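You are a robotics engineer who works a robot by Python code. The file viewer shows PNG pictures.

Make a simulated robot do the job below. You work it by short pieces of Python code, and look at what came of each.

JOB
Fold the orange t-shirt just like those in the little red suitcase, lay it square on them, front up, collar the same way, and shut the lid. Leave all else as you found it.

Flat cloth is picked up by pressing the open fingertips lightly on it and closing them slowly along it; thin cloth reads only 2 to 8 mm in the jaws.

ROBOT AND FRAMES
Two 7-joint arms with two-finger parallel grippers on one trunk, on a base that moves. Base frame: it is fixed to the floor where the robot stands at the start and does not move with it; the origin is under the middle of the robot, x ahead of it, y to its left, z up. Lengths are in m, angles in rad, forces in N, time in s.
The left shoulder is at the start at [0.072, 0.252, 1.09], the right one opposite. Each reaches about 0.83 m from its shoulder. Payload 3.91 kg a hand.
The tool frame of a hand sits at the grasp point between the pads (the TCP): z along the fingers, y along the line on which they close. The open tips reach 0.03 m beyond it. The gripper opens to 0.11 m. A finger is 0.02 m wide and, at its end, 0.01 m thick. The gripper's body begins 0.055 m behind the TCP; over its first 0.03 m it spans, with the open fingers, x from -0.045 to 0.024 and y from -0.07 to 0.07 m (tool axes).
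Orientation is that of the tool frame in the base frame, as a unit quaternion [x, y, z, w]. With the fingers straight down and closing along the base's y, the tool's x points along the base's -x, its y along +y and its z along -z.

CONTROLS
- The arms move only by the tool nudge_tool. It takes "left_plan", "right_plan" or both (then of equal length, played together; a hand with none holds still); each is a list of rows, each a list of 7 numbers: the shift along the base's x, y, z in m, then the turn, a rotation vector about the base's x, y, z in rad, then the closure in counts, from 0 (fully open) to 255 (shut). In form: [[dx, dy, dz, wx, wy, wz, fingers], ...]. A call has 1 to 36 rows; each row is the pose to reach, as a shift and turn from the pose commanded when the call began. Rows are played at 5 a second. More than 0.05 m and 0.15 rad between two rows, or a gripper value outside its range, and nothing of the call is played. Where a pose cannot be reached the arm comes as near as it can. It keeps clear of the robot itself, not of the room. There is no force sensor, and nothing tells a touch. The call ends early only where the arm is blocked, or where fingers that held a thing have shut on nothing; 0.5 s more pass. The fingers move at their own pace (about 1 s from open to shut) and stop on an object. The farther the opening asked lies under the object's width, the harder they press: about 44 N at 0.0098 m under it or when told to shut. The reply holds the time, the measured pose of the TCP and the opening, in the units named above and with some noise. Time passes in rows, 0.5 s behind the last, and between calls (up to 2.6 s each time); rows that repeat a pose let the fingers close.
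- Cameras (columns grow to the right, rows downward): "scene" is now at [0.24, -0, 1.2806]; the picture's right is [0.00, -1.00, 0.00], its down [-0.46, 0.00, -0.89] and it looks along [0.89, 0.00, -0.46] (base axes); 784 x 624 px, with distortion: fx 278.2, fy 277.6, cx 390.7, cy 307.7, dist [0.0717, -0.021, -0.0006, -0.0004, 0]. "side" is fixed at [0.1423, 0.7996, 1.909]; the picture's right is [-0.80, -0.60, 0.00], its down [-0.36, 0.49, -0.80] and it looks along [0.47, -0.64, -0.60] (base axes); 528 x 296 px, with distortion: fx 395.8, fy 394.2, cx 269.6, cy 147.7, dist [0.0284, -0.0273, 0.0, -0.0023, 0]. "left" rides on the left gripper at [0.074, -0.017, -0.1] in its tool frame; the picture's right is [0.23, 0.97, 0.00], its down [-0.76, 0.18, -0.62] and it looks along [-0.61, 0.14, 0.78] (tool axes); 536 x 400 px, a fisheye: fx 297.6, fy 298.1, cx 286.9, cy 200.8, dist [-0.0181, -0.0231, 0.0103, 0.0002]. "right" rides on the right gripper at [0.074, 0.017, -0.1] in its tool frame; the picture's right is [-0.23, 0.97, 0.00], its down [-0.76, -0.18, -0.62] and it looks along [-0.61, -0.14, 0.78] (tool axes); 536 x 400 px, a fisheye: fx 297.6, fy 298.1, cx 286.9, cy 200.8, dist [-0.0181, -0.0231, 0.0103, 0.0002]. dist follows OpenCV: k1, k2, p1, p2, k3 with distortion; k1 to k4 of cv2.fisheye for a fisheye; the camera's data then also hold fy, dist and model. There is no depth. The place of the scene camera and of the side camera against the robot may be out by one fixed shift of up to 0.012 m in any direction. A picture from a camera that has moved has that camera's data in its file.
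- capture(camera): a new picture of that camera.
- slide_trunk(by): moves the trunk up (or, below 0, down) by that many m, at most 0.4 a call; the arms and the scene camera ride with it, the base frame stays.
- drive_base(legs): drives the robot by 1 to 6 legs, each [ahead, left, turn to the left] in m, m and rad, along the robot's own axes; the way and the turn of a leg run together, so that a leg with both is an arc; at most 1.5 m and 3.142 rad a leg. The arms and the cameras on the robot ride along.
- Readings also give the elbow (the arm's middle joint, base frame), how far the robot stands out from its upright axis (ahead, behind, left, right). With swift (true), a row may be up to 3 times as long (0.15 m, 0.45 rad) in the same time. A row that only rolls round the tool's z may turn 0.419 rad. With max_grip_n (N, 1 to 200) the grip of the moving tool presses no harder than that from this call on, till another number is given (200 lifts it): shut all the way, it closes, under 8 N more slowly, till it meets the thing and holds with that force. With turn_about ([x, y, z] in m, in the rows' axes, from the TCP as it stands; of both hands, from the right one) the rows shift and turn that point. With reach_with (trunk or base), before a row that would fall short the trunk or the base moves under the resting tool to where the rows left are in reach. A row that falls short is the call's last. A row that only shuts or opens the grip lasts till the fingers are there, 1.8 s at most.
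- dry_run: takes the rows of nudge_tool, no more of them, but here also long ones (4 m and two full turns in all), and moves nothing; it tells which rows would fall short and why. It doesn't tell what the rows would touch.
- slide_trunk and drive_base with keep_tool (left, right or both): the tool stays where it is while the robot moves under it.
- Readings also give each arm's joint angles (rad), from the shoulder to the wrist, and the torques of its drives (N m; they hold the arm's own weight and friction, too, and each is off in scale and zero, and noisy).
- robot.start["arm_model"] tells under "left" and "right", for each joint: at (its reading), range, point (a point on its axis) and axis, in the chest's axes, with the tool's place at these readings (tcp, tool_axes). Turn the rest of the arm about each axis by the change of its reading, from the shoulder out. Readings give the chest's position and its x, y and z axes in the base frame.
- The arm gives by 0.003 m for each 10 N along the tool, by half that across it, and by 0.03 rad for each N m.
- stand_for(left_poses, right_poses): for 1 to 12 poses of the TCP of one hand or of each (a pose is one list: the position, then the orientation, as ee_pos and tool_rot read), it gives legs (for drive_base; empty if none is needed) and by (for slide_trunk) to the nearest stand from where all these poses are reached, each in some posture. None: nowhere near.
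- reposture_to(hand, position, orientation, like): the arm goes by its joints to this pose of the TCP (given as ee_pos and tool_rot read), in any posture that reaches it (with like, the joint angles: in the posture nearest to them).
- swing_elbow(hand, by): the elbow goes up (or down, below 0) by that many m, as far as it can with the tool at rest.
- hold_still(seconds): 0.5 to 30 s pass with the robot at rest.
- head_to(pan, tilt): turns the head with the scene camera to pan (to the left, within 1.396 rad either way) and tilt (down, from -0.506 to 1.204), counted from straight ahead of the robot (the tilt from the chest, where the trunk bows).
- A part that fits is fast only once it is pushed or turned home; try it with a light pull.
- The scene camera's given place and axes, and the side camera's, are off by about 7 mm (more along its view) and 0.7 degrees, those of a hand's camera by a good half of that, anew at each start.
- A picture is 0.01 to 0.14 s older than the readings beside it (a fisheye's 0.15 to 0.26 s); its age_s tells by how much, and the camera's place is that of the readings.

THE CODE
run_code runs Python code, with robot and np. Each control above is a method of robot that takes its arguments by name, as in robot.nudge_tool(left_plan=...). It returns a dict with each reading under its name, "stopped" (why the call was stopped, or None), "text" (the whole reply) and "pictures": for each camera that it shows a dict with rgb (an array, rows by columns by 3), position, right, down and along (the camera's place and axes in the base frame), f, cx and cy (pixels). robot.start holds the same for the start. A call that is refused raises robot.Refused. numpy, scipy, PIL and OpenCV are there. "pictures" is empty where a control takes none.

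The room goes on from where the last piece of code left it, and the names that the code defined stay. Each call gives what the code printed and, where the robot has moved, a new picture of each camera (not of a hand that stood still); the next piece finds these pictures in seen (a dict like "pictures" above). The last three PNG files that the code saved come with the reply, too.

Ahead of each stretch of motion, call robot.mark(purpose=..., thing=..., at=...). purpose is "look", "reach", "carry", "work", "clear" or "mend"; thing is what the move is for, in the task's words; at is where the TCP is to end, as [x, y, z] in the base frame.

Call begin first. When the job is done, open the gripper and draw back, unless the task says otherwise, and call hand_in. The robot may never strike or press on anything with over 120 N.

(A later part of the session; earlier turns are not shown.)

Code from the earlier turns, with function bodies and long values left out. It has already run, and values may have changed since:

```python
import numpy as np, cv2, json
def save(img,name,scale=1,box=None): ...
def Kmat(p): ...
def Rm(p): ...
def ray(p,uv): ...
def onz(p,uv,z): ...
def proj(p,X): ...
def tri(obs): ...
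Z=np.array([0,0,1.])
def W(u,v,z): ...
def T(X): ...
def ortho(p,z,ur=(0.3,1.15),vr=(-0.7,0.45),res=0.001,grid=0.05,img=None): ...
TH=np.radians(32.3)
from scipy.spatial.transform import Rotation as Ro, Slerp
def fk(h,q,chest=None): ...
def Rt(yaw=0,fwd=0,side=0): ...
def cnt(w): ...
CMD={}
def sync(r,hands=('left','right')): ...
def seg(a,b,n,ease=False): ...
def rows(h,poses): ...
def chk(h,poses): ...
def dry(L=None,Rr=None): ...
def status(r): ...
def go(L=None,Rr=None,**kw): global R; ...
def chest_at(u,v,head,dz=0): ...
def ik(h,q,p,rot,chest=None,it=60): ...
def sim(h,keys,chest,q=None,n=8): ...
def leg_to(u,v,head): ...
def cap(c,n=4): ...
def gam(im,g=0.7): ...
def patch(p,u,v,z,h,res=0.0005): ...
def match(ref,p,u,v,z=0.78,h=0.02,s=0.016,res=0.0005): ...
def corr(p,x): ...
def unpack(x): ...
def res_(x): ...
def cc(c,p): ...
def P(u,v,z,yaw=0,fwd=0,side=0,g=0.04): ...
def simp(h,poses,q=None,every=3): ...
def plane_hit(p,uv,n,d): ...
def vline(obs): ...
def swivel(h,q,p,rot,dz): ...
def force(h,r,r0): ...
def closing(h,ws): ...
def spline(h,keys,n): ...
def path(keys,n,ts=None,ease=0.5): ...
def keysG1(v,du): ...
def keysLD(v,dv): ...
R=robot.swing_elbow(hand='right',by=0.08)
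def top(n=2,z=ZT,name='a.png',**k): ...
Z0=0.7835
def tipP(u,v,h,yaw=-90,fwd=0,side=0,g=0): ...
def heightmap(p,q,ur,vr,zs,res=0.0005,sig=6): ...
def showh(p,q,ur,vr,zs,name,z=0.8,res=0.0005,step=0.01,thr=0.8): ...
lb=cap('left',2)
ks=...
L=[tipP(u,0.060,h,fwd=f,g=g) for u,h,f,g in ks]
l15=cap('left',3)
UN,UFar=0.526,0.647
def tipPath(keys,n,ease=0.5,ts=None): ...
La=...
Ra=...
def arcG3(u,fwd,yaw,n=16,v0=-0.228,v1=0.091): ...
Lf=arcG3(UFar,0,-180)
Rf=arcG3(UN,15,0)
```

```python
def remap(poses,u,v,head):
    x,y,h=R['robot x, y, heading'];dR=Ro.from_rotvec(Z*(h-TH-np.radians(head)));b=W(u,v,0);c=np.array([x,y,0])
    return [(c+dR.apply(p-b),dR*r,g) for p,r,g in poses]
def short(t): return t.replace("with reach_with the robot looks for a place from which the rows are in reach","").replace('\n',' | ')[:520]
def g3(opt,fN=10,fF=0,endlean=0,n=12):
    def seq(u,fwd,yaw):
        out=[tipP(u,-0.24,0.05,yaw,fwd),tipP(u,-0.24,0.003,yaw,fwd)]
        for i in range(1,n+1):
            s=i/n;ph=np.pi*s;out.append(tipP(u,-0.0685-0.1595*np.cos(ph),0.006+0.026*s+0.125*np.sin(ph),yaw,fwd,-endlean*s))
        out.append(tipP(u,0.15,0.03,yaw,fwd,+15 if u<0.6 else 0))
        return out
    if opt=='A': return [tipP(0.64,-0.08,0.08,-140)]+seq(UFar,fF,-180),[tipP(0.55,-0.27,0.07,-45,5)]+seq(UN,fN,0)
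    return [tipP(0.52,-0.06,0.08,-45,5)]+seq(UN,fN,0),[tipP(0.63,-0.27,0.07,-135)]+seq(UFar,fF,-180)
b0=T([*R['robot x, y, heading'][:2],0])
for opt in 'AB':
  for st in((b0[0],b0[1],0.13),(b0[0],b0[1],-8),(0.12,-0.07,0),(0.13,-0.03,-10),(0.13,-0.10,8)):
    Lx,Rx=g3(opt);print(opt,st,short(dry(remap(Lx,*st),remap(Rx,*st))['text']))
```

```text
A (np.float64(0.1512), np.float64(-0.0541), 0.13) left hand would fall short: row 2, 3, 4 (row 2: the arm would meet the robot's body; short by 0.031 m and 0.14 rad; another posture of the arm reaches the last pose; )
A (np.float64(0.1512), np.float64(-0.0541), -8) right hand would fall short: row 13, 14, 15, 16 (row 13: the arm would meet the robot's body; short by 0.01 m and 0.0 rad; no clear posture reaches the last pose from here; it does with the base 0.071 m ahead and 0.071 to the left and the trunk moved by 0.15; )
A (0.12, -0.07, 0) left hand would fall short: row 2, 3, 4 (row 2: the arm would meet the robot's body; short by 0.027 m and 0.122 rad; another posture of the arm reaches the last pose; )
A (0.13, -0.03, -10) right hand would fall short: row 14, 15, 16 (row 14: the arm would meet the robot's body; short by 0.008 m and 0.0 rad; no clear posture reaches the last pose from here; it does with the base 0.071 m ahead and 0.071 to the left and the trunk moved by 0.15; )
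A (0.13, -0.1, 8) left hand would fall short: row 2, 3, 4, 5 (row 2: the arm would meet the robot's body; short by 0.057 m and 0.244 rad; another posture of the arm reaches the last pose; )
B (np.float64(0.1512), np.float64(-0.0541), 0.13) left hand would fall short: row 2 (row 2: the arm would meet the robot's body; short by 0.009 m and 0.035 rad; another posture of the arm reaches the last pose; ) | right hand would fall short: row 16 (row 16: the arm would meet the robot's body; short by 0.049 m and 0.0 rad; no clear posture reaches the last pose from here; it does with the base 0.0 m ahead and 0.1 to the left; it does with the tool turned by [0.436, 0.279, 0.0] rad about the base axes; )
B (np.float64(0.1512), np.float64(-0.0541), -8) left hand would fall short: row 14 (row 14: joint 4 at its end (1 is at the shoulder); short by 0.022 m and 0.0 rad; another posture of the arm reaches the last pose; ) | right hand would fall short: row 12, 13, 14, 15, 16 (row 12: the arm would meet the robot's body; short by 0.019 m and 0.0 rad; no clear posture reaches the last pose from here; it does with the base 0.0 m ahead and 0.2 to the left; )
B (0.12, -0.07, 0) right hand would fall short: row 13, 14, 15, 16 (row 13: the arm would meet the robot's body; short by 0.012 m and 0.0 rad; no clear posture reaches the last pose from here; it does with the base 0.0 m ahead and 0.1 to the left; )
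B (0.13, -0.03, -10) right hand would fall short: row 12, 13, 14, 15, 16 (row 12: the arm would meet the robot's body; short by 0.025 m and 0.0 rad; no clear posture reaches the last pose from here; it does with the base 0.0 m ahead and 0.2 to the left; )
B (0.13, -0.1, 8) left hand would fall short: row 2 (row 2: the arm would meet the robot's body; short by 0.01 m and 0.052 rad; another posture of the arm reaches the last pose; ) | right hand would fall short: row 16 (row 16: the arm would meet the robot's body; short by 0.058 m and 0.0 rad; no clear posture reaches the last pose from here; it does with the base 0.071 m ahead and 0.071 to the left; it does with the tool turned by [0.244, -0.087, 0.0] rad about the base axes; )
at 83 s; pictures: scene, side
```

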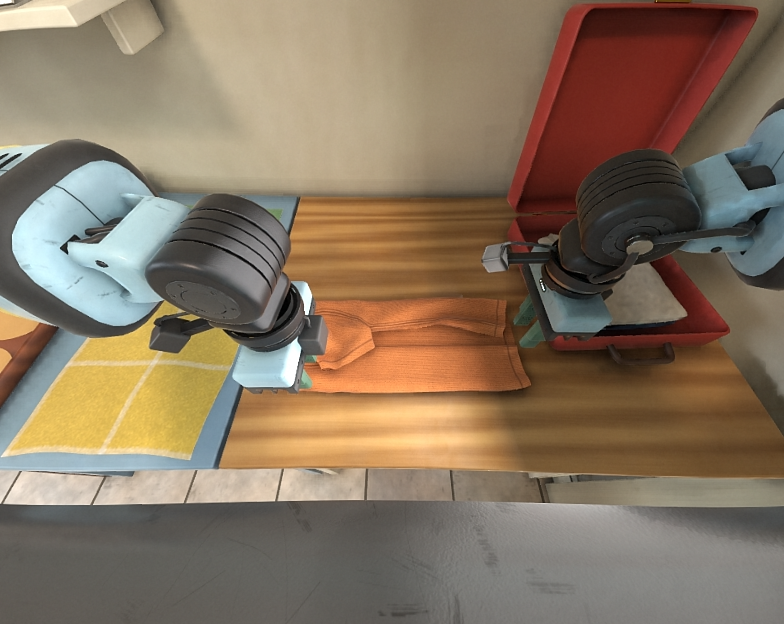

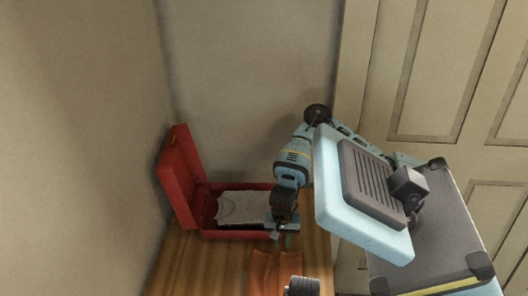

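```python
import re
def brief(t): return 'OK' if t.startswith('every') else ' | '.join(re.sub(r' hand would fall short: ','',l.split('(row')[0])+' '+re.search(r'\(row \d+: ([^;]*);',l).group(1)[-22:]+' '+re.search(r'short by [\d.]+',l).group(0) for l in t.split('\n') if 'fall short' in l)
for st in((0.151,-0.054,-4),(0.151,-0.054,-6),(0.13,-0.04,-6),(0.13,-0.04,-8),(0.13,-0.02,-10),(0.12,-0.01,-12),(0.11,0.0,-14),(0.11,0.02,-16),(0.10,-0.04,-8),(0.151,-0.09,0),(0.151,-0.075,-2),(0.13,-0.06,-4),(0.12,0.03,-18)):
    Lx,Rx=g3('A',fN=8);print(st,brief(dry(remap(Lx,*st),remap(Rx,*st))['text']))
```

```text
(0.151, -0.054, -4) OK
(0.151, -0.054, -6) rightrow 14, 15, 16   meet the robot's body short by 0.011
(0.13, -0.04, -6) leftrow 2, 3   meet the robot's body short by 0.007
(0.13, -0.04, -8) rightrow 15, 16   meet the robot's body short by 0.008
(0.13, -0.02, -10) OK
(0.12, -0.01, -12) OK
(0.11, 0.0, -14) rightrow 15, 16   meet the robot's body short by 0.01
(0.11, 0.02, -16) leftrow 3   meet the robot's body short by 0.012
(0.1, -0.04, -8) leftrow 2, 3   meet the robot's body short by 0.006 | rightrow 14, 15, 16   meet the robot's body short by 0.011
(0.151, -0.09, 0) rightrow 15, 16   meet the robot's body short by 0.01
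(0.151, -0.075, -2) OK
(0.13, -0.06, -4) OK
(0.12, 0.03, -18) OK
at 83 s; pictures: scene, side
```

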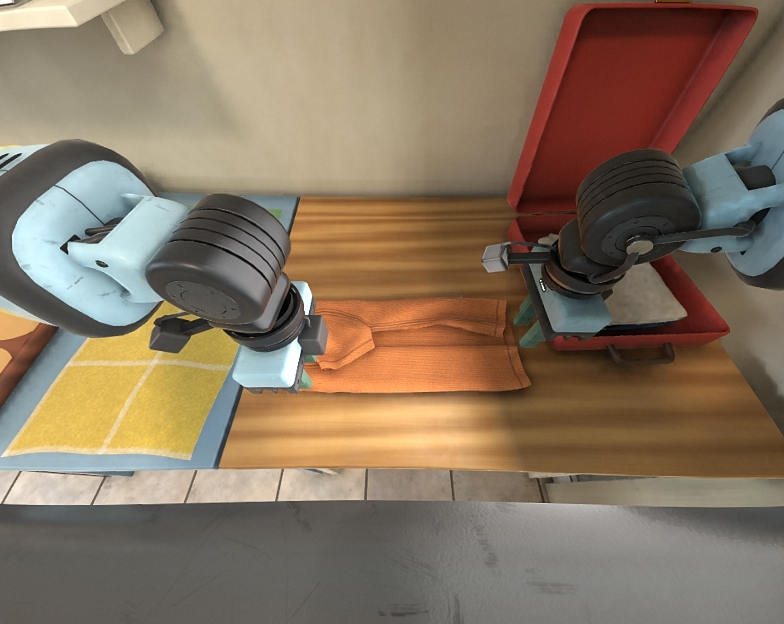

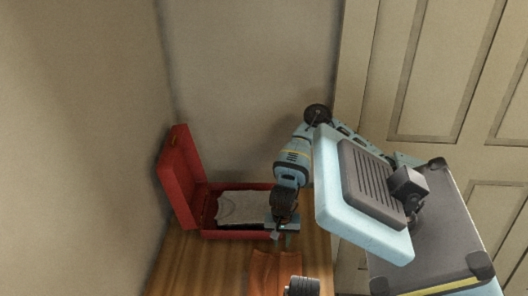

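```python
st=(0.12,-0.004,-13.2)
Lx,Rx=g3('A',fN=8);t=brief(dry(remap(Lx,*st),remap(Rx,*st))['text']);print(t)
robot.mark(purpose="reach",thing="orange t-shirt hem",at=tipP(UFar,-0.239,0.04,-180)[0].tolist())
R=robot.drive_base(legs=[leg_to(*st)]);sync(R);status(R)
print(T([*R['robot x, y, heading'][:2],0]),np.degrees(R['robot x, y, heading'][2]-TH))
def cur(h):
    p,r,g=CMD[h];tip=T(p+0.03*r.apply([0,0,1]));z=T(r.apply([0,0,1]))
    fwd=np.degrees(np.arcsin(z[0]));side=np.degrees(np.arctan2(z[1],-z[2]))
    yaw=np.degrees((Rt(0,fwd,side).inv()*r).as_rotvec()[2])*-1
    return [tip[0],tip[1],tip[2]-Z0,yaw,fwd,side,g]
print(cur('left'),cur('right'))
La=tipPath([cur('left'),(0.59,-0.04,0.085,-130,0,0,0.036),(0.648,-0.15,0.075,-162,0,0,0.036),(UFar,-0.239,0.04,-180,0,0,0.036)],16,ease=0.3)
Ra=tipPath([cur('right'),(0.50,-0.27,0.06,-50,4,0,0.036),(UN,-0.241,0.04,0,8,0,0.036)],16,ease=0.2)
print(chk('left',La),chk('right',Ra))
t=dry(La+[tipP(UFar,-0.239,0.003,-180)]+Lx[3:],Ra+[tipP(UN,-0.241,0.003,0,8)]+Rx[3:])['text'];print(short(t))
simp('right',Ra,every=4);
```

```text
OK
t 84.2 stopped None
left T [0.4927 0.0249 0.8839] err mm [0. 0. 0.] rot err 0.000 open 0.0257 elbow [0.5671 0.3242 1.0859]
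   q [2.096, 0.641, -1.621, 2.314, 1.531, -1.529, 0.106] tau [17.67, 0.47, 7.28, 0.65, -0.03, 0.13, 0.09]
right T [ 0.4779 -0.2963  0.8789] err mm [0. 0. 0.] rot err 0.000 open 0.026 elbow [ 0.3143 -0.5394  1.165 ]
   q [2.463, 0.801, -2.063, 2.19, -1.497, 1.246, -0.253] tau [13.11, -4.07, 10.13, -0.21, 0.24, 0.12, 0.14]
[ 0.1154 -0.0068  0.    ] -13.506984319708993
[np.float64(0.4926), np.float64(0.0248), np.float64(0.07040000000000002), np.float64(-103.17531333109814), np.float64(-0.16615799348661456), np.float64(-0.19480489969858036), 0.026] [np.float64(0.478), np.float64(-0.2964), np.float64(0.06540000000000001), np.float64(-103.49542226508068), np.float64(0.0859437014985321), np.float64(-0.2119934168053109), 0.026]
[0.025 0.108] [0.006 0.125]
every row is in reach
right 3 [ 0.487 -0.284  0.877] q [ 2.45  0.76 -2.05  2.18 -1.53  1.23 -0.66] err 0.0002 elbow [ 0.32 -0.53  1.16]
right 7 [ 0.498 -0.27   0.873] q [ 2.43  0.72 -2.03  2.17 -1.57  1.21 -1.11] err 0.0002 elbow [ 0.34 -0.52  1.16]
right 11 [ 0.51  -0.255  0.865] q [ 2.4   0.66 -2.04  2.14 -1.62  1.17 -1.53] err 0.0002 elbow [ 0.35 -0.51  1.16]
right 15 [ 0.522 -0.241  0.853] q [ 2.38  0.6  -2.05  2.11 -1.68  1.14 -1.87] err 0.0001 elbow [ 0.37 -0.5   1.16]
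at 84 s; pictures: scene, right, left, side
```

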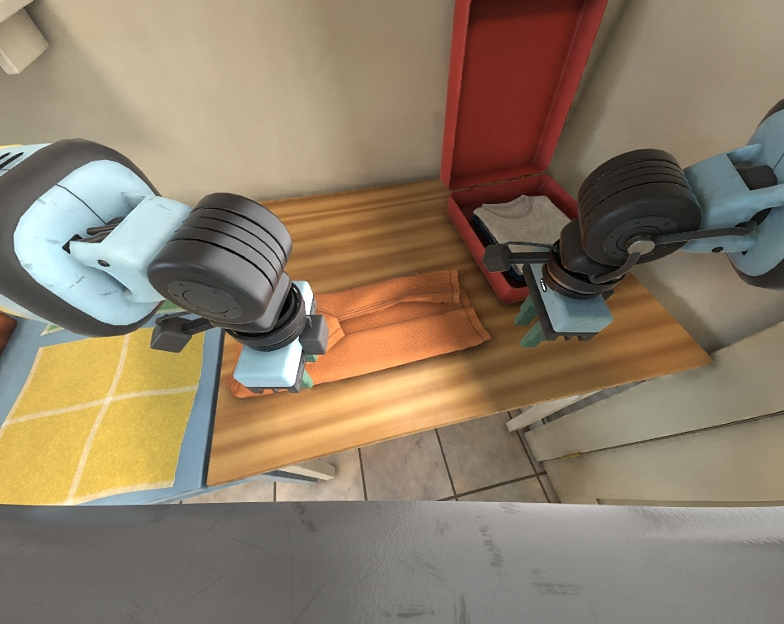

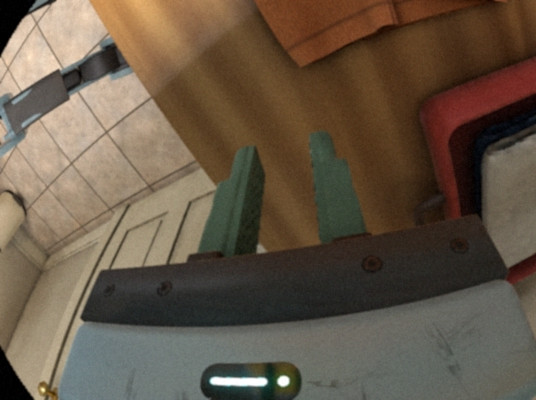

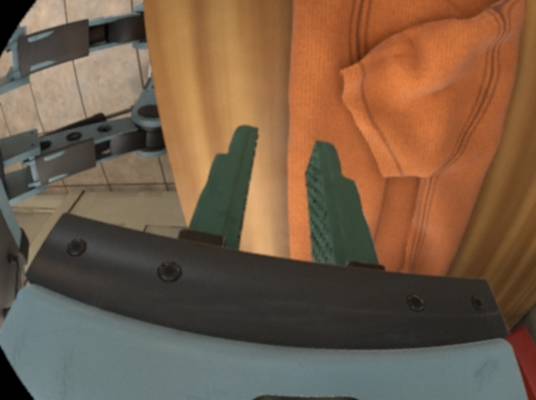

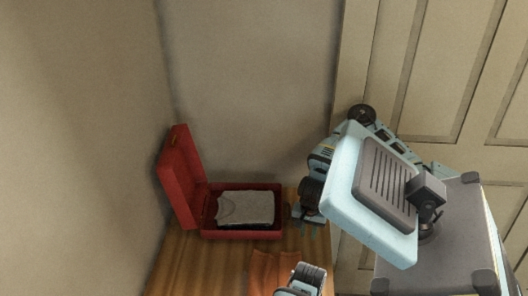

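```python
La=tipPath([cur('left'),(0.59,-0.03,0.085,-130,0,0,0.036),(0.65,-0.14,0.075,-165,0,0,0.036),(UFar,-0.239,0.04,-180,0,0,0.036)],17,ease=0.3)
Ra=tipPath([cur('right'),(0.49,-0.275,0.062,-55,4,0,0.036),(0.51,-0.25,0.052,-3,8,0,0.036)],13,ease=0.05)
Ra+=seg(Ra[-1],tipP(UN,-0.241,0.04,0,8,0,0.036),4)
print(chk('left',La),chk('right',Ra),dry(La,Ra)['text'])
go(La,Ra)
s16=top(ur=(0.44,0.84));l16=cap('left',3);r16=cap('right',4)
kw=dict(ur=(0.47,0.71),vr=(-0.32,-0.12),res=0.0003,grid=0.02)
save(np.hstack([gam(ortho(cc('left',l16),0.792,**kw),0.65),gam(ortho(cc('right',r16),0.792,**kw),0.6)]),'b.png')
```

```text
[0.023 0.114] [0.005 0.14 ] every row is in reach
t 88.1 stopped None
left T [ 0.6468 -0.2393  0.8535] err mm [-0.2 -0.3  0. ] rot err 0.007 open 0.0335 elbow [0.5336 0.0473 1.0641]
   q [2.025, -0.223, -1.604, 0.826, 1.531, -1.508, -1.857] tau [24.03, -1.11, 6.04, 0.85, 0.02, 0.15, 0.2]
right T [ 0.5217 -0.2413  0.8527] err mm [-0.1 -0.3 -0.5] rot err 0.005 open 0.035 elbow [ 0.3659 -0.4987  1.1519]
   q [2.368, 0.613, -2.035, 2.112, -1.676, 1.148, -1.878] tau [14.73, -2.35, 10.3, 0.04, 0.08, 0.04, 0.19]
["left joints allow a turn about the tool's z of: [1.047, -4.887]", "right joints allow a turn about the tool's z of: [4.887, -1.047]"]
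at 88 s; pictures: scene, right, left, side, a.png, b.png
```

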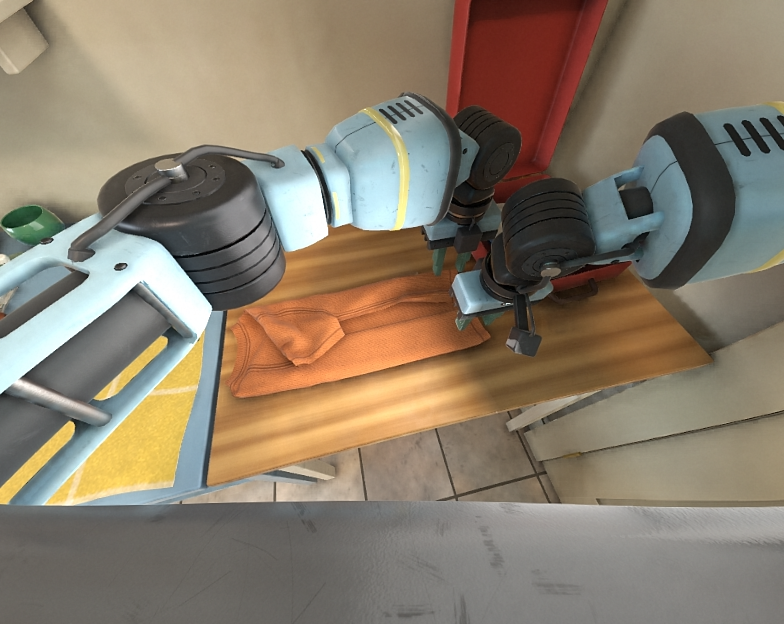

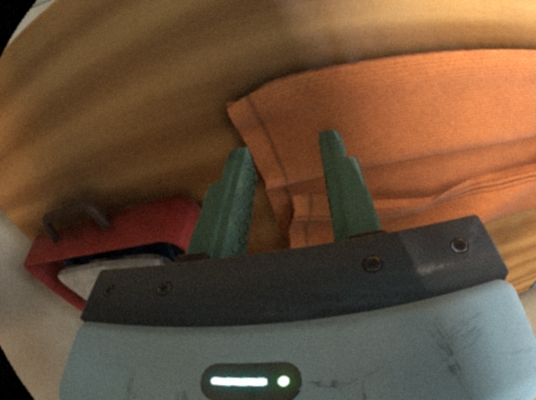

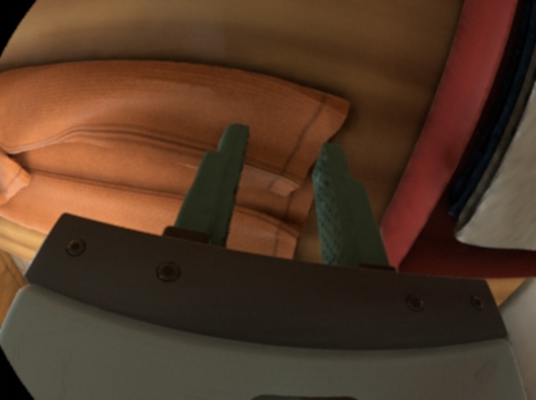

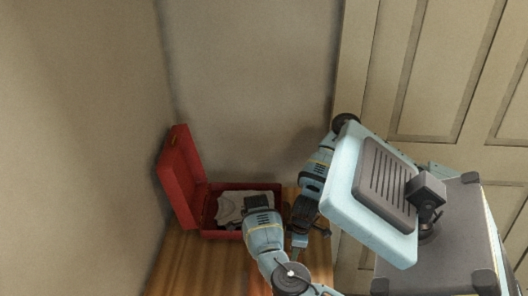

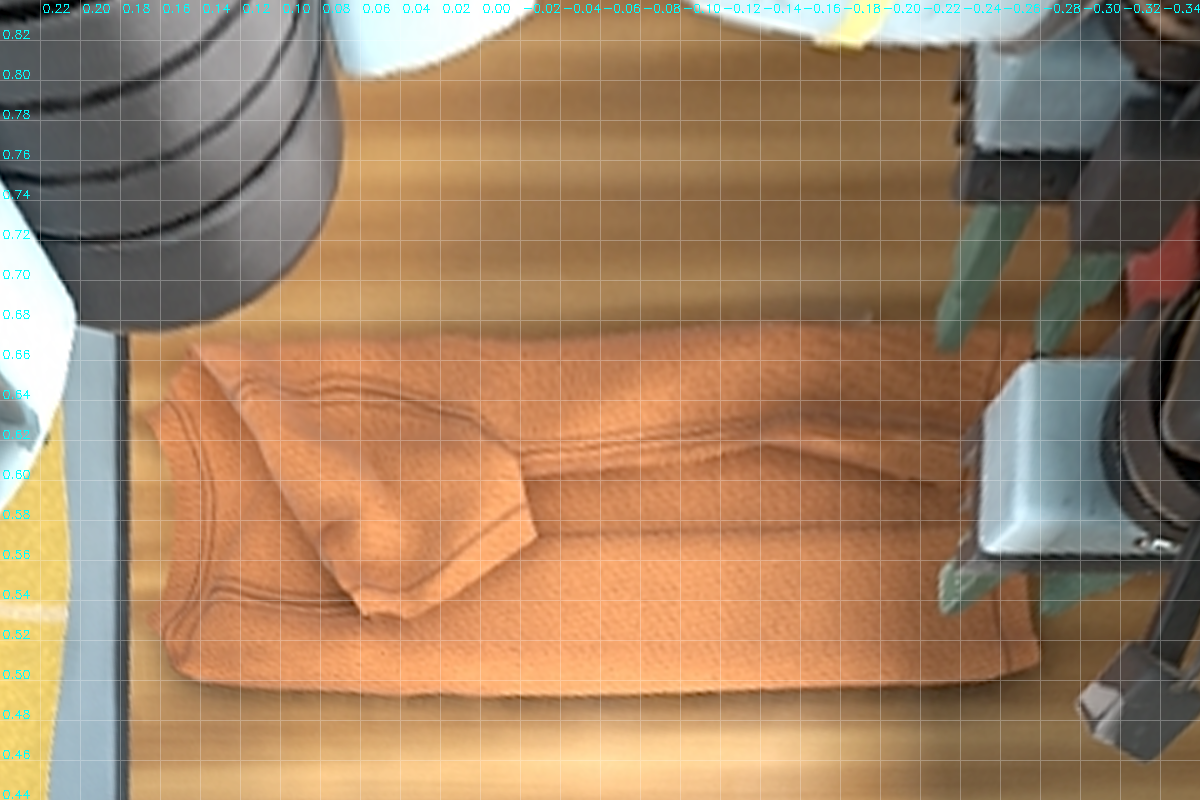

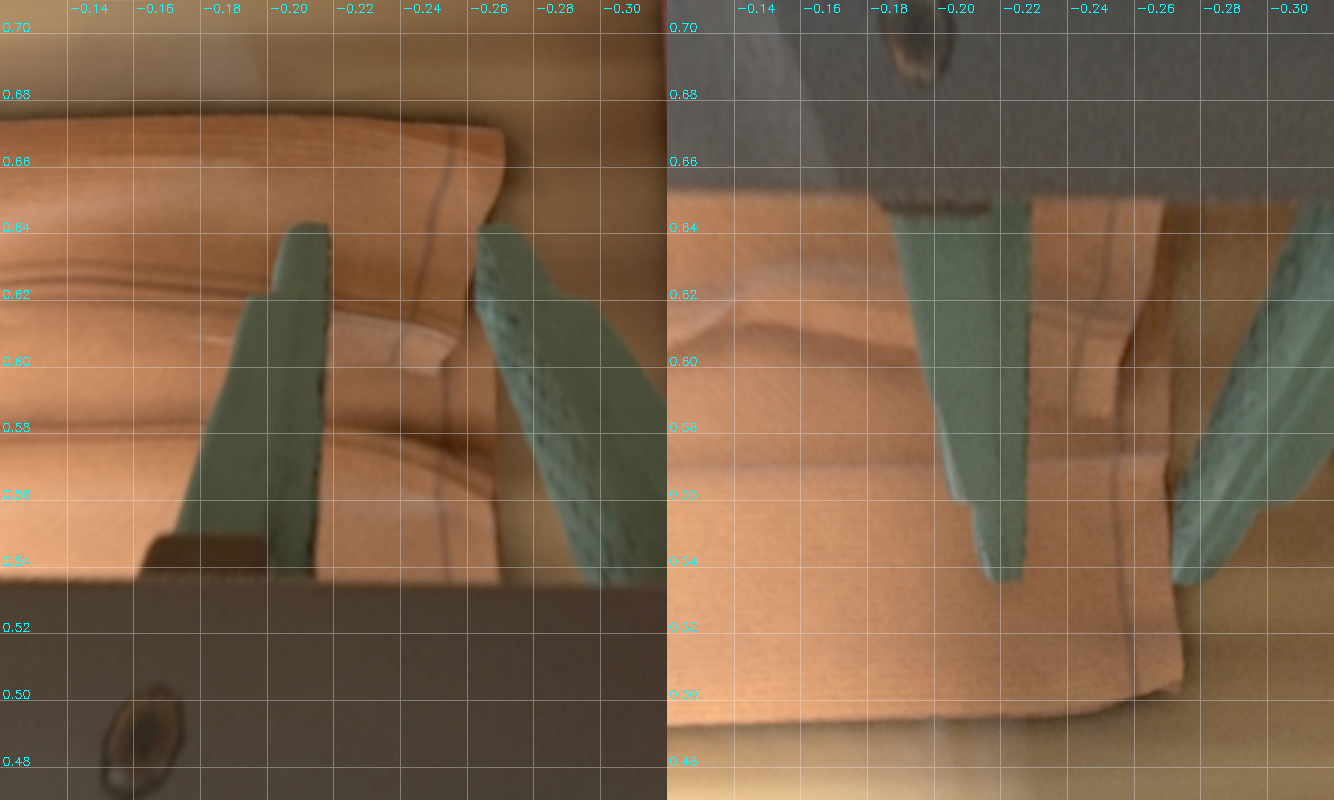

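```python
vL,vR=-0.235,-0.241
robot.mark(purpose="reach",thing="orange t-shirt hem",at=tipP(UFar,vL,0.003,-180)[0].tolist())
L=seg(CMD['left'],tipP(UFar+0.002,vL,0.02,-180,0,0,0.04),2)+seg(tipP(UFar+0.002,vL,0.02,-180,0,0,0.04),tipP(UFar+0.002,vL,-0.001,-180,0,0,0.04),3)
Rr_=seg(CMD['right'],tipP(UN-0.002,vR,0.02,0,8,0,0.04),2)+seg(tipP(UN-0.002,vR,0.02,0,8,0,0.04),tipP(UN-0.002,vR,-0.001,0,8,0,0.04),3)
go(L,Rr_)
la=cap('left',2);ra=cap('right',2)
robot.mark(purpose="work",thing="orange t-shirt hem",at=tipP(UFar,0.09,0.03,-180)[0].tolist())
ws=[0.0365,0.033,0.0295,0.026,0.0225,0.019,0.0155,0.012,0.0]
go([tipP(UFar+0.002,vL+0.25*(0.04-w),-0.001,-180,0,0,w) for w in ws],[tipP(UN-0.002,vR+0.25*(0.04-w),-0.001,0,8,0,w) for w in ws])
lb=cap('left',2);rb=cap('right',2)
c=lambda p:gam(p['rgb'],0.55)[30:260,150:420]
save(np.vstack([np.hstack([c(la),c(ra)]),np.hstack([c(lb),c(rb)])]),'b.png',2.4)
```

```text
t 89.8 stopped None
left T [ 0.6486 -0.2355  0.8167] err mm [-0.4 -0.5  4.2] rot err 0.005 open 0.0394 elbow [0.5297 0.0461 1.044 ]
   q [1.96, -0.229, -1.628, 0.798, 1.485, -1.457, -1.874] tau [19.67, -1.18, 3.9, 1.23, 0.14, 0.22, 0.16]
right T [ 0.5197 -0.2404  0.8165] err mm [-0.1  0.6  4.3] rot err 0.004 open 0.04 elbow [ 0.3751 -0.4939  1.1351]
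   q [2.307, 0.585, -2.091, 2.093, -1.773, 1.096, -1.836] tau [11.52, -3.38, 6.76, 0.71, 0.27, -0.18, 0.23]
["left joints allow a turn about the tool's z of: [1.047, -4.887]", "right joints allow a turn about the tool's z of: [4.887, -1.222]"]
t 93.5 stopped None
left T [ 0.648  -0.2266  0.8169] err mm [-1.  -1.6  4.4] rot err 0.006 open 0.0047 elbow [0.538  0.0596 1.0469]
   q [1.976, -0.183, -1.655, 0.871, 1.515, -1.442, -1.848] tau [18.39, -0.37, 2.95, -0.28, -0.15, -0.38, 0.14]
right T [ 0.5198 -0.2319  0.8164] err mm [-0.  -0.9  4.2] rot err 0.008 open 0.0071 elbow [ 0.3809 -0.4868  1.1341]
   q [2.302, 0.559, -2.079, 2.089, -1.773, 1.108, -1.813] tau [10.51, -3.58, 7.09, 0.8, 0.72, -0.36, 0.19]
["left joints allow a turn about the tool's z of: [1.047, -4.887]", "right joints allow a turn about the tool's z of: [4.887, -1.222]"]
at 94 s; pictures: scene, right, left, side, b.png
```

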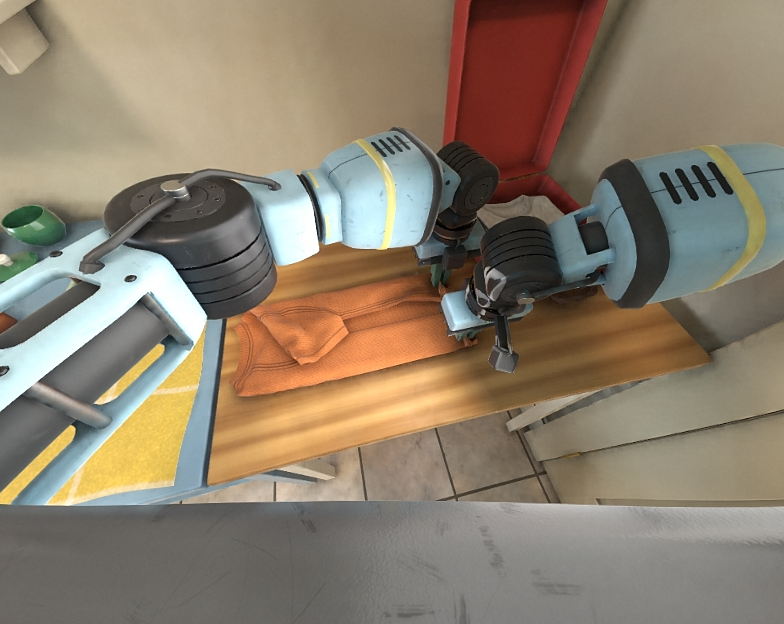

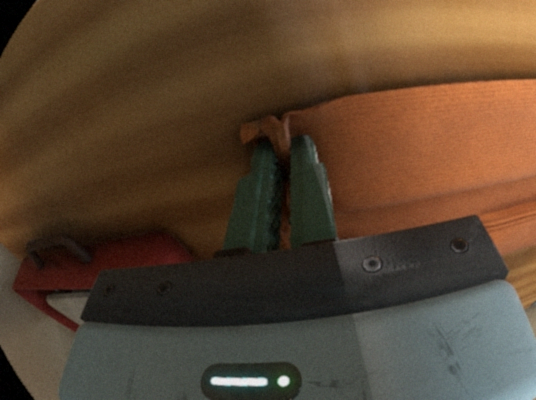

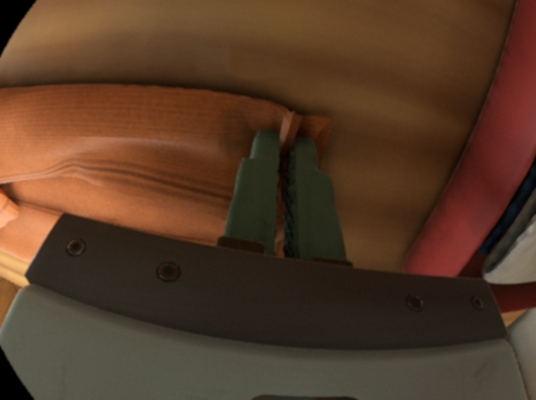

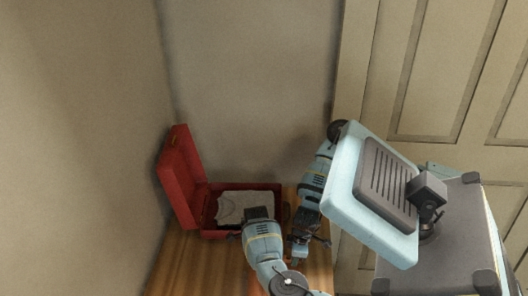

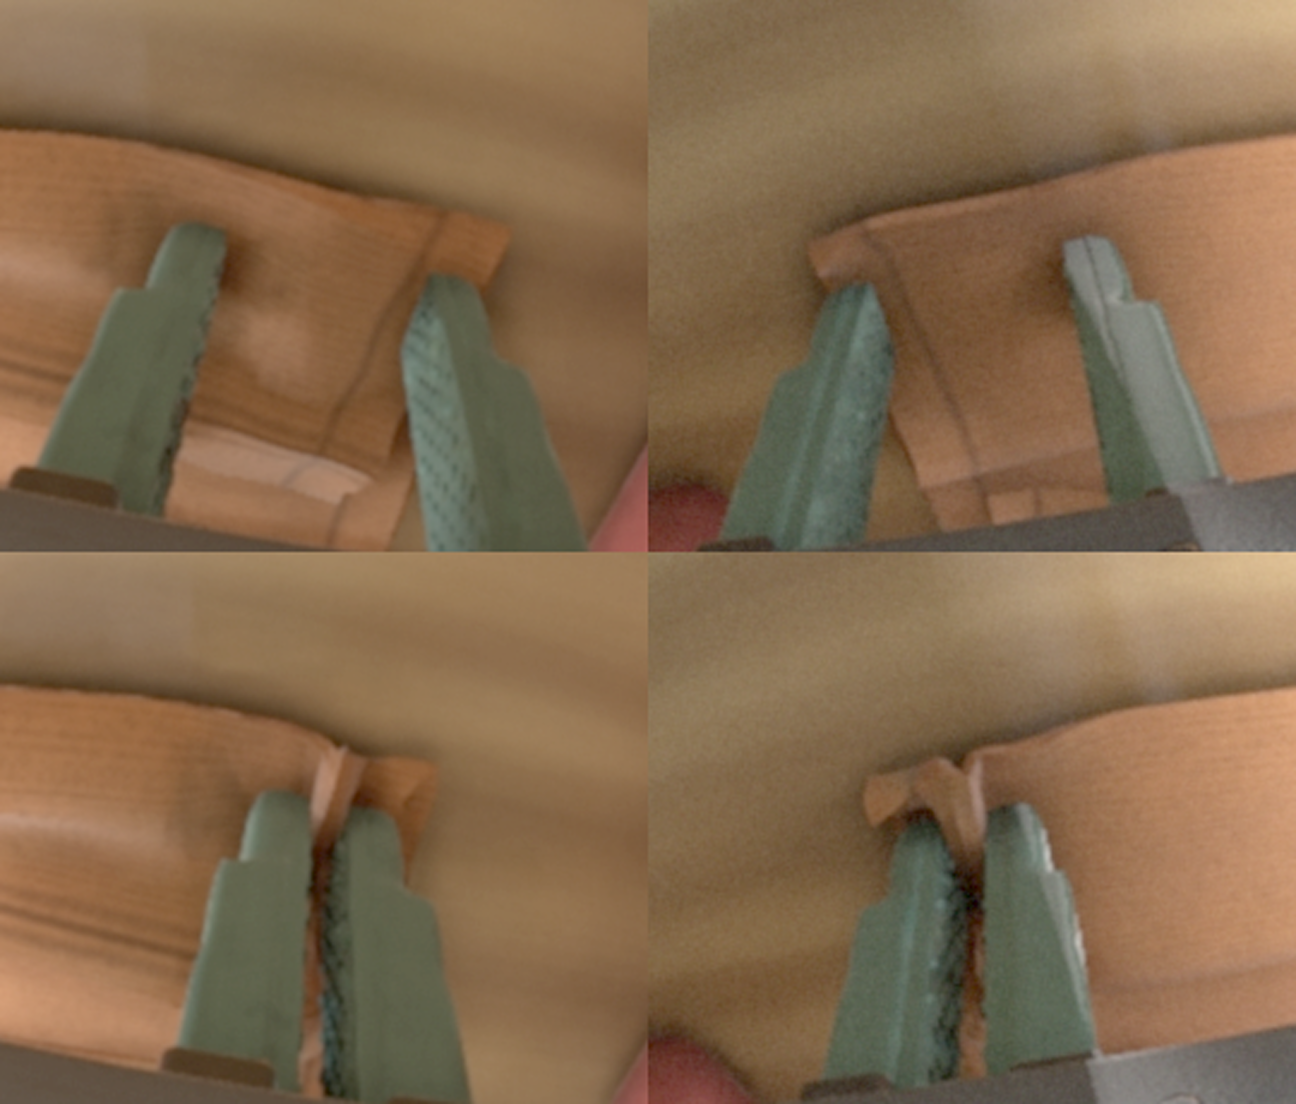

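```python
def arc2(u,yaw,fwd,v0,v1,ss,h1=0.028,H=0.128,lean=0):
    return [tipP(u,(v0+v1)/2-(v1-v0)/2*np.cos(np.pi*s),0.005+(h1-0.005)*s+H*np.sin(np.pi*s),yaw,fwd,-lean*s) for s in ss]
ss=np.array([0.025,0.065,0.115,0.17,0.23,0.29,0.35,0.41,0.46,0.5])
L=arc2(UFar+0.002,-180,0,-0.226,0.083,ss);Rr_=arc2(UN-0.002,0,8,-0.231,0.083,ss)
print(chk('left',L),brief(dry(L,Rr_)['text']))
go(L,Rr_)
s17=top(ur=(0.44,0.84));lb=cap('left',2);rb=cap('right',3);db=cap('side',3)
save(np.hstack([gam(lb['rgb'],0.65)[0:290],gam(rb['rgb'],0.55)[0:290]]),'b.png',1.4)
```

```text
[0.029 0.   ] OK
t 96.0 stopped None
left T [ 0.6491 -0.0713  0.9586] err mm [0.1 0.2 0.6] rot err 0.005 open 0.0043 elbow [0.582  0.2284 1.1201]
   q [2.194, 0.346, -1.52, 1.553, 1.656, -1.653, -1.7] tau [24.41, 0.34, 8.3, -0.52, 0.05, 0.0, 0.09]
right T [ 0.5196 -0.0741  0.9577] err mm [-0.2 -0.1 -0. ] rot err 0.004 open 0.0071 elbow [ 0.4247 -0.3668  1.2169]
   q [2.517, 0.169, -1.791, 1.93, -1.372, 1.285, -1.667] tau [14.03, -0.12, 10.34, -1.35, 0.08, 0.06, 0.17]
["left joints allow a turn about the tool's z of: [1.222, -4.712]", "right joints allow a turn about the tool's z of: [4.014, -1.222]"]
at 96 s; pictures: scene, right, left, side, a.png, b.png
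```

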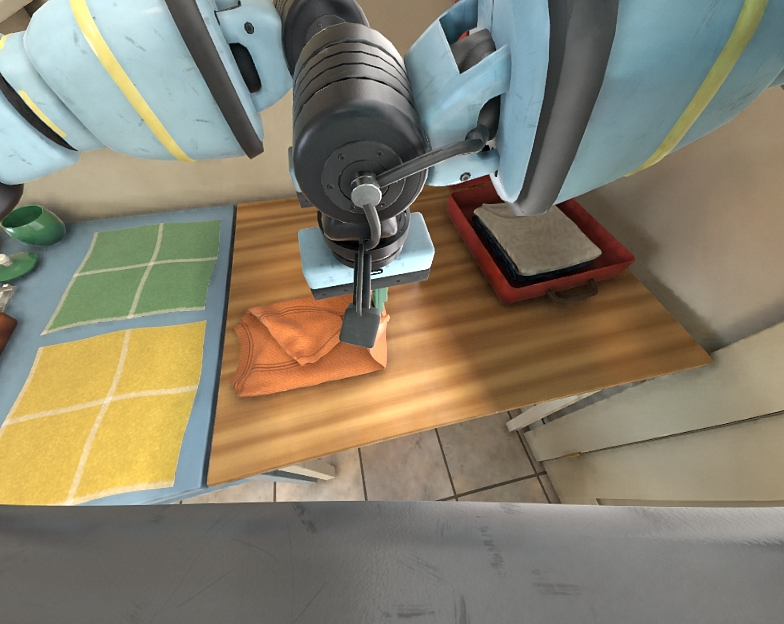

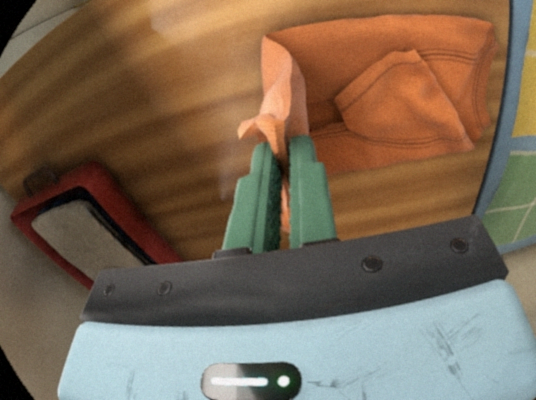

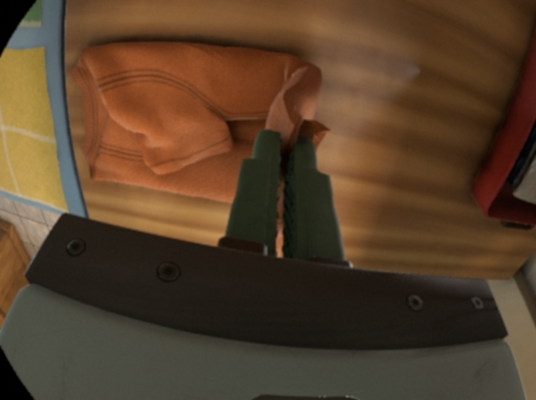

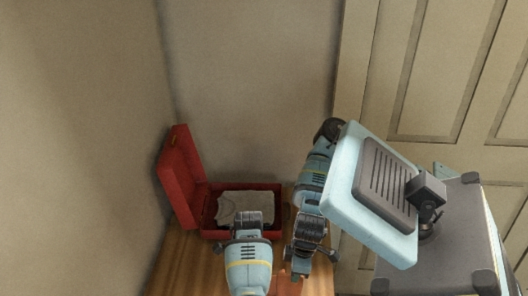

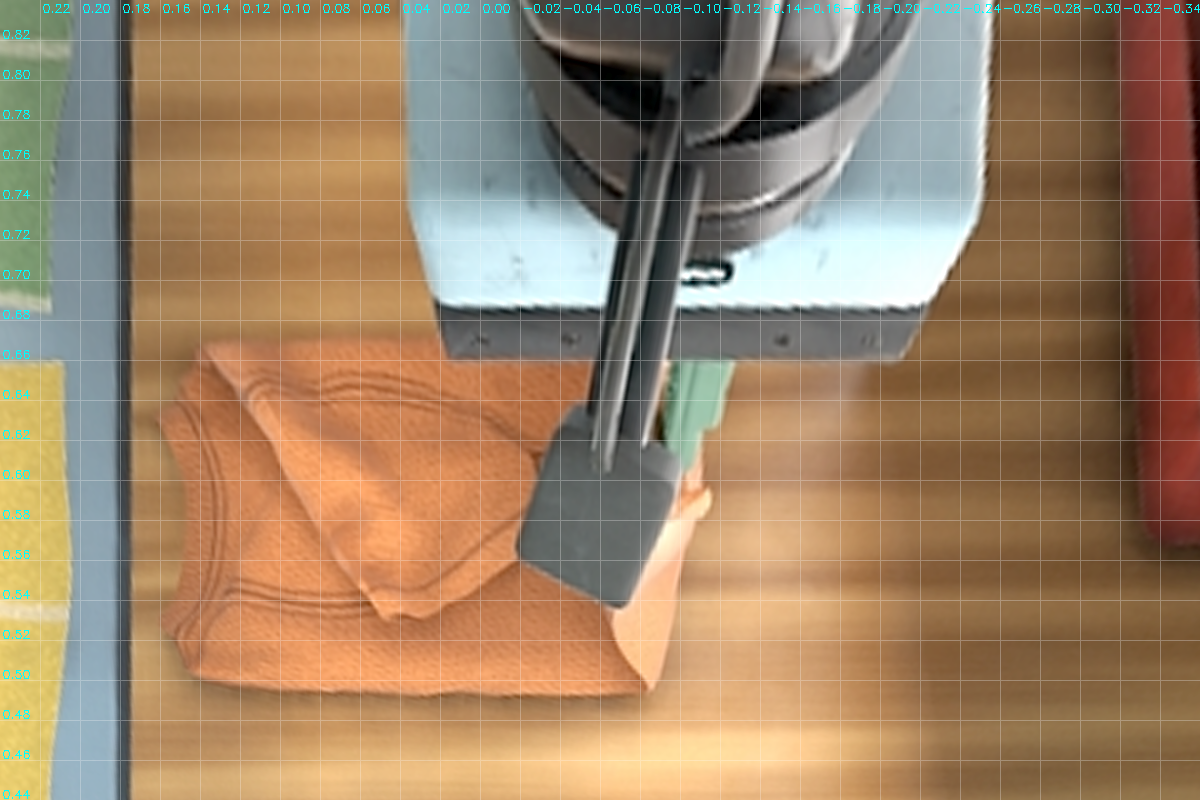

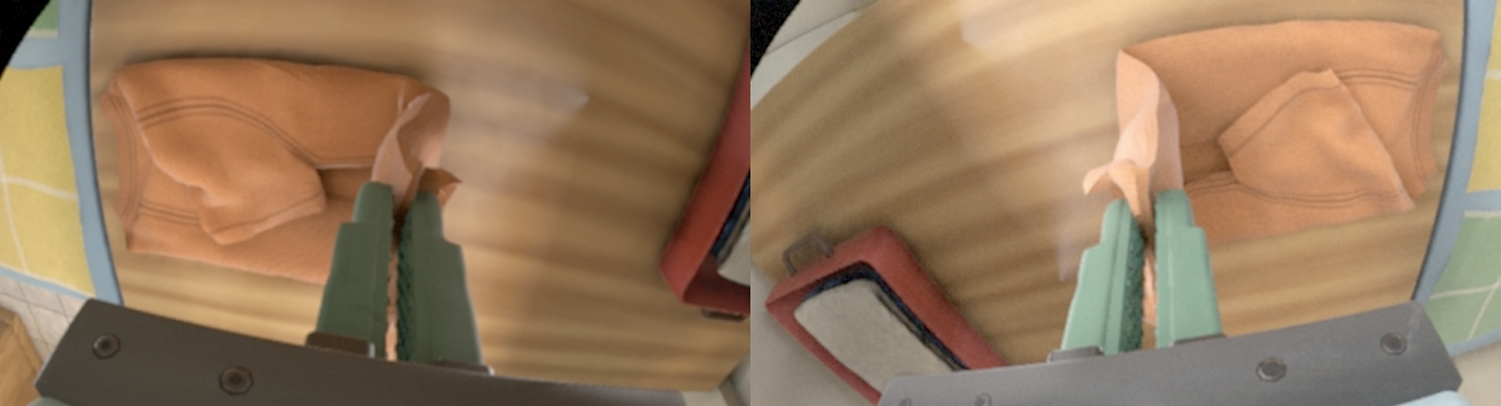

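```python
ss=np.array([0.54,0.59,0.65,0.71,0.77,0.83,0.885,0.935,0.975,1.0])
def arc3(u,yaw,fwd,v0,v1,lean):
    return [tipP(u-0.008*(s-0.5),(v0+v1)/2-(v1-v0)/2*np.cos(np.pi*s),0.005+0.025*s+0.124*np.sin(np.pi*s),yaw,fwd,-lean*2*(s-0.5)) for s in ss]
L=arc3(UFar+0.002,-180,0,-0.228,0.087,0);Rr_=arc3(UN-0.002,0,8,-0.233,0.087,0)
def stroke(u,yaw,fwd,lean):
    ks=[(0.092,0.030,0.013),(0.099,0.030,0.026),(0.109,0.029,0.026),(0.121,0.028,0.026),(0.133,0.027,0.026),(0.144,0.027,0.026),(0.152,0.032,0.026),(0.155,0.046,0.026),(0.150,0.066,0.026)]
    return [tipP(u,v,h,yaw,fwd,lean*min(1,(v-0.087)/0.065),g) for v,h,g in ks]
Ls=stroke(UFar-0.002,-180,0,5);Rs=stroke(UN-0.006,0,8,18)
t=dry(L+Ls,Rr_+Rs)['text'];print(short(t))
if brief(dry(L,Rr_)['text'])=='OK':
    go(L,Rr_)
    s18=top(ur=(0.44,0.84));lb=cap('left',2);rb=cap('right',3)
    save(np.hstack([gam(lb['rgb'],0.65)[0:290],gam(rb['rgb'],0.55)[0:290]]),'b.png',1.4)
```

```text
every row is in reach
t 99.2 stopped None
left T [0.6449 0.0863 0.8428] err mm [-0.1 -0.7 -0.7] rot err 0.006 open 0.0047 elbow [0.5444 0.3765 1.0661]
   q [2.012, 0.805, -1.632, 1.897, 1.47, -1.475, -1.812] tau [19.63, 0.83, 8.06, 1.49, 0.0, 0.22, 0.15]
right T [0.5157 0.0876 0.8429] err mm [-0.1  0.6 -0.3] rot err 0.003 open 0.0071 elbow [ 0.4598 -0.2197  1.045 ]
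   q [1.962, -0.29, -1.635, 1.506, -1.841, 1.536, -1.569] tau [14.07, -3.52, 11.32, 1.49, 0.22, 0.13, 0.23]
["left joints allow a turn about the tool's z of: [1.047, -4.712]", "right joints allow a turn about the tool's z of: [3.491, -0.175]"]
at 99 s; pictures: scene, right, left, side, a.png, b.png
```

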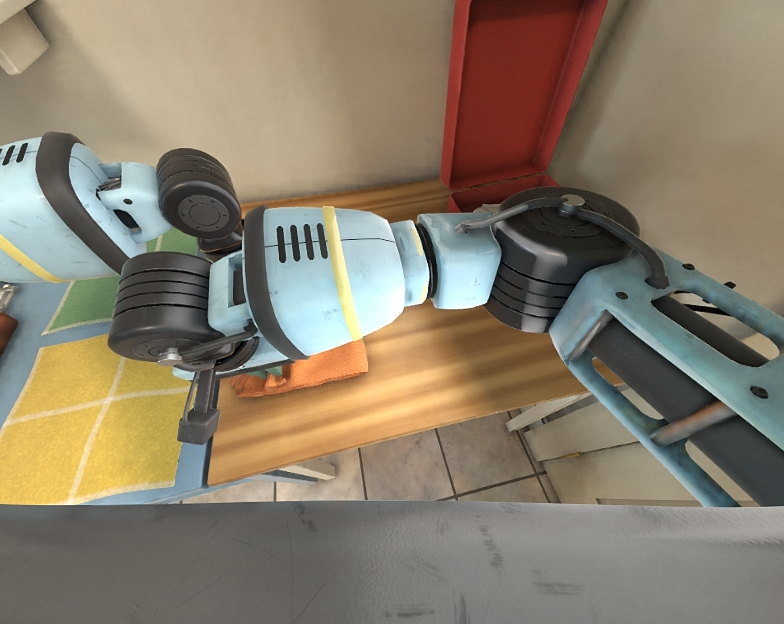

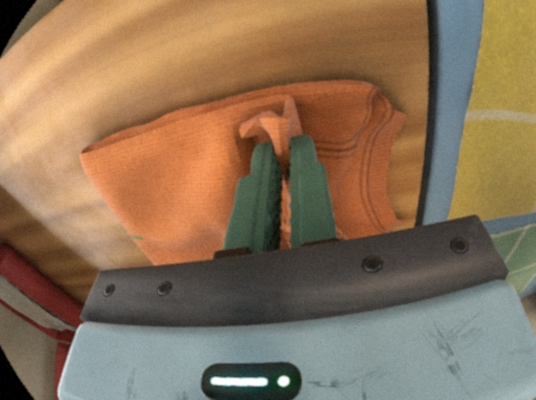

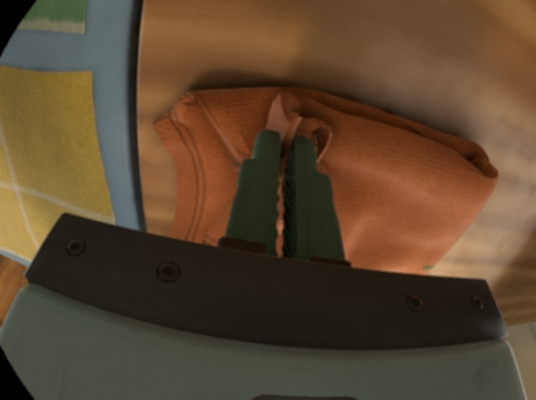

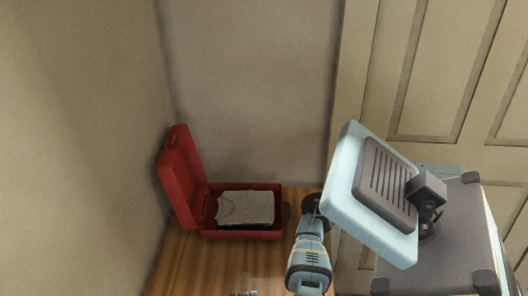

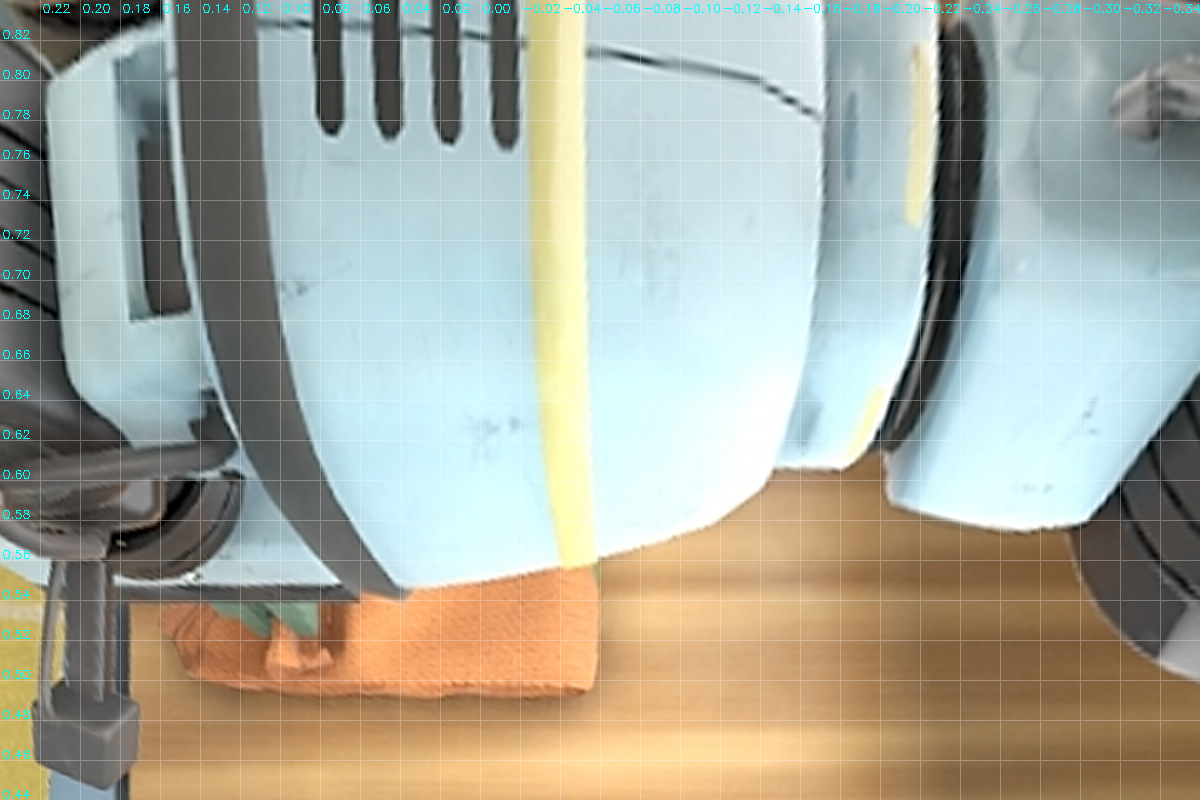

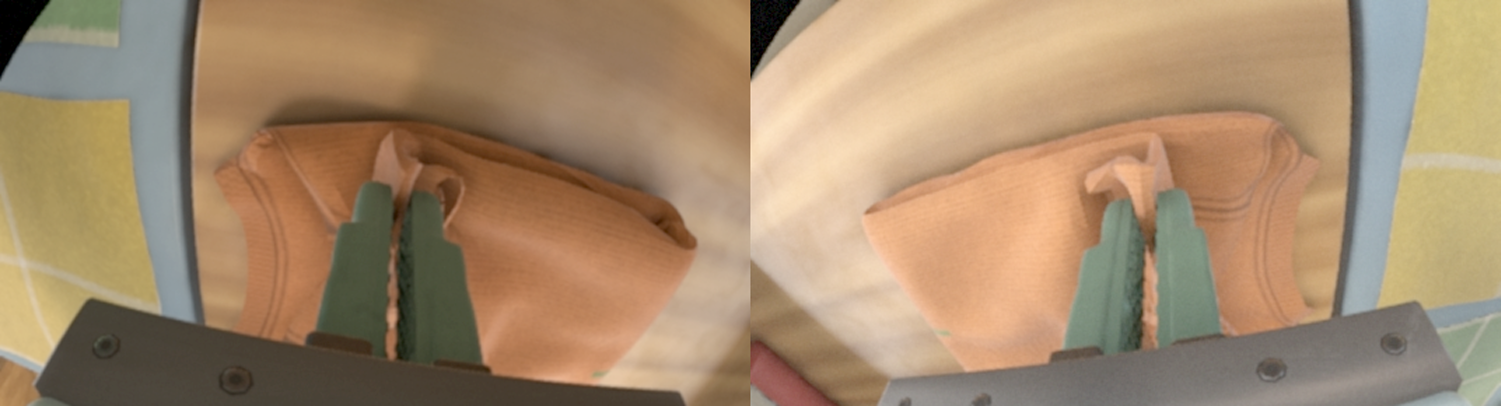

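```python
def stroke(u,yaw,fwd,lean,dh=0):
    ks=[(0.092,0.029,0.014),(0.098,0.028,0.028),(0.107,0.027,0.028),(0.117,0.026,0.028),(0.128,0.025,0.028),(0.139,0.024,0.028),(0.149,0.024,0.028),(0.156,0.030,0.028),(0.157,0.046,0.028),(0.150,0.066,0.028)]
    return [tipP(u,v,h+dh,yaw,fwd,lean*min(1,(v-0.087)/0.065),g) for v,h,g in ks]
Ls=stroke(UFar-0.002,-180,0,5,0.002);Rs=stroke(UN-0.006,0,8,19,-0.001)
t=dry(Ls,Rs)['text'];print(short(t))
robot.mark(purpose="clear",thing="orange t-shirt hem",at=Ls[-1][0].tolist())
if t.startswith('every'):
    go(Ls,Rs)
    lb=cap('left',2);rb=cap('right',3)
    save(np.hstack([gam(lb['rgb'],0.65)[0:290],gam(rb['rgb'],0.55)[0:290]]),'b.png',1.5)
```

```text
every row is in reach
t 101.7 stopped None
left T [0.6448 0.1473 0.8817] err mm [-0.2 -0.2  0.3] rot err 0.007 open 0.0285 elbow [0.5222 0.4141 1.0869]
   q [2.086, 0.941, -1.616, 1.965, 1.511, -1.6, -1.887] tau [18.59, -0.45, 8.04, 0.35, 0.04, 0.06, 0.16]
right T [0.5161 0.1402 0.8769] err mm [ 0.3 -0.4  0.2] rot err 0.003 open 0.0282 elbow [ 0.4584 -0.2259  1.0359]
   q [1.916, -0.272, -1.532, 1.539, -1.895, 1.335, -1.545] tau [13.09, -4.57, 11.28, 1.31, 0.04, -0.16, 0.08]
["left joints allow a turn about the tool's z of: [1.047, -4.887]", "right joints allow a turn about the tool's z of: [2.443, -1.396]"]
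at 102 s; pictures: scene, right, left, side, b.png
```

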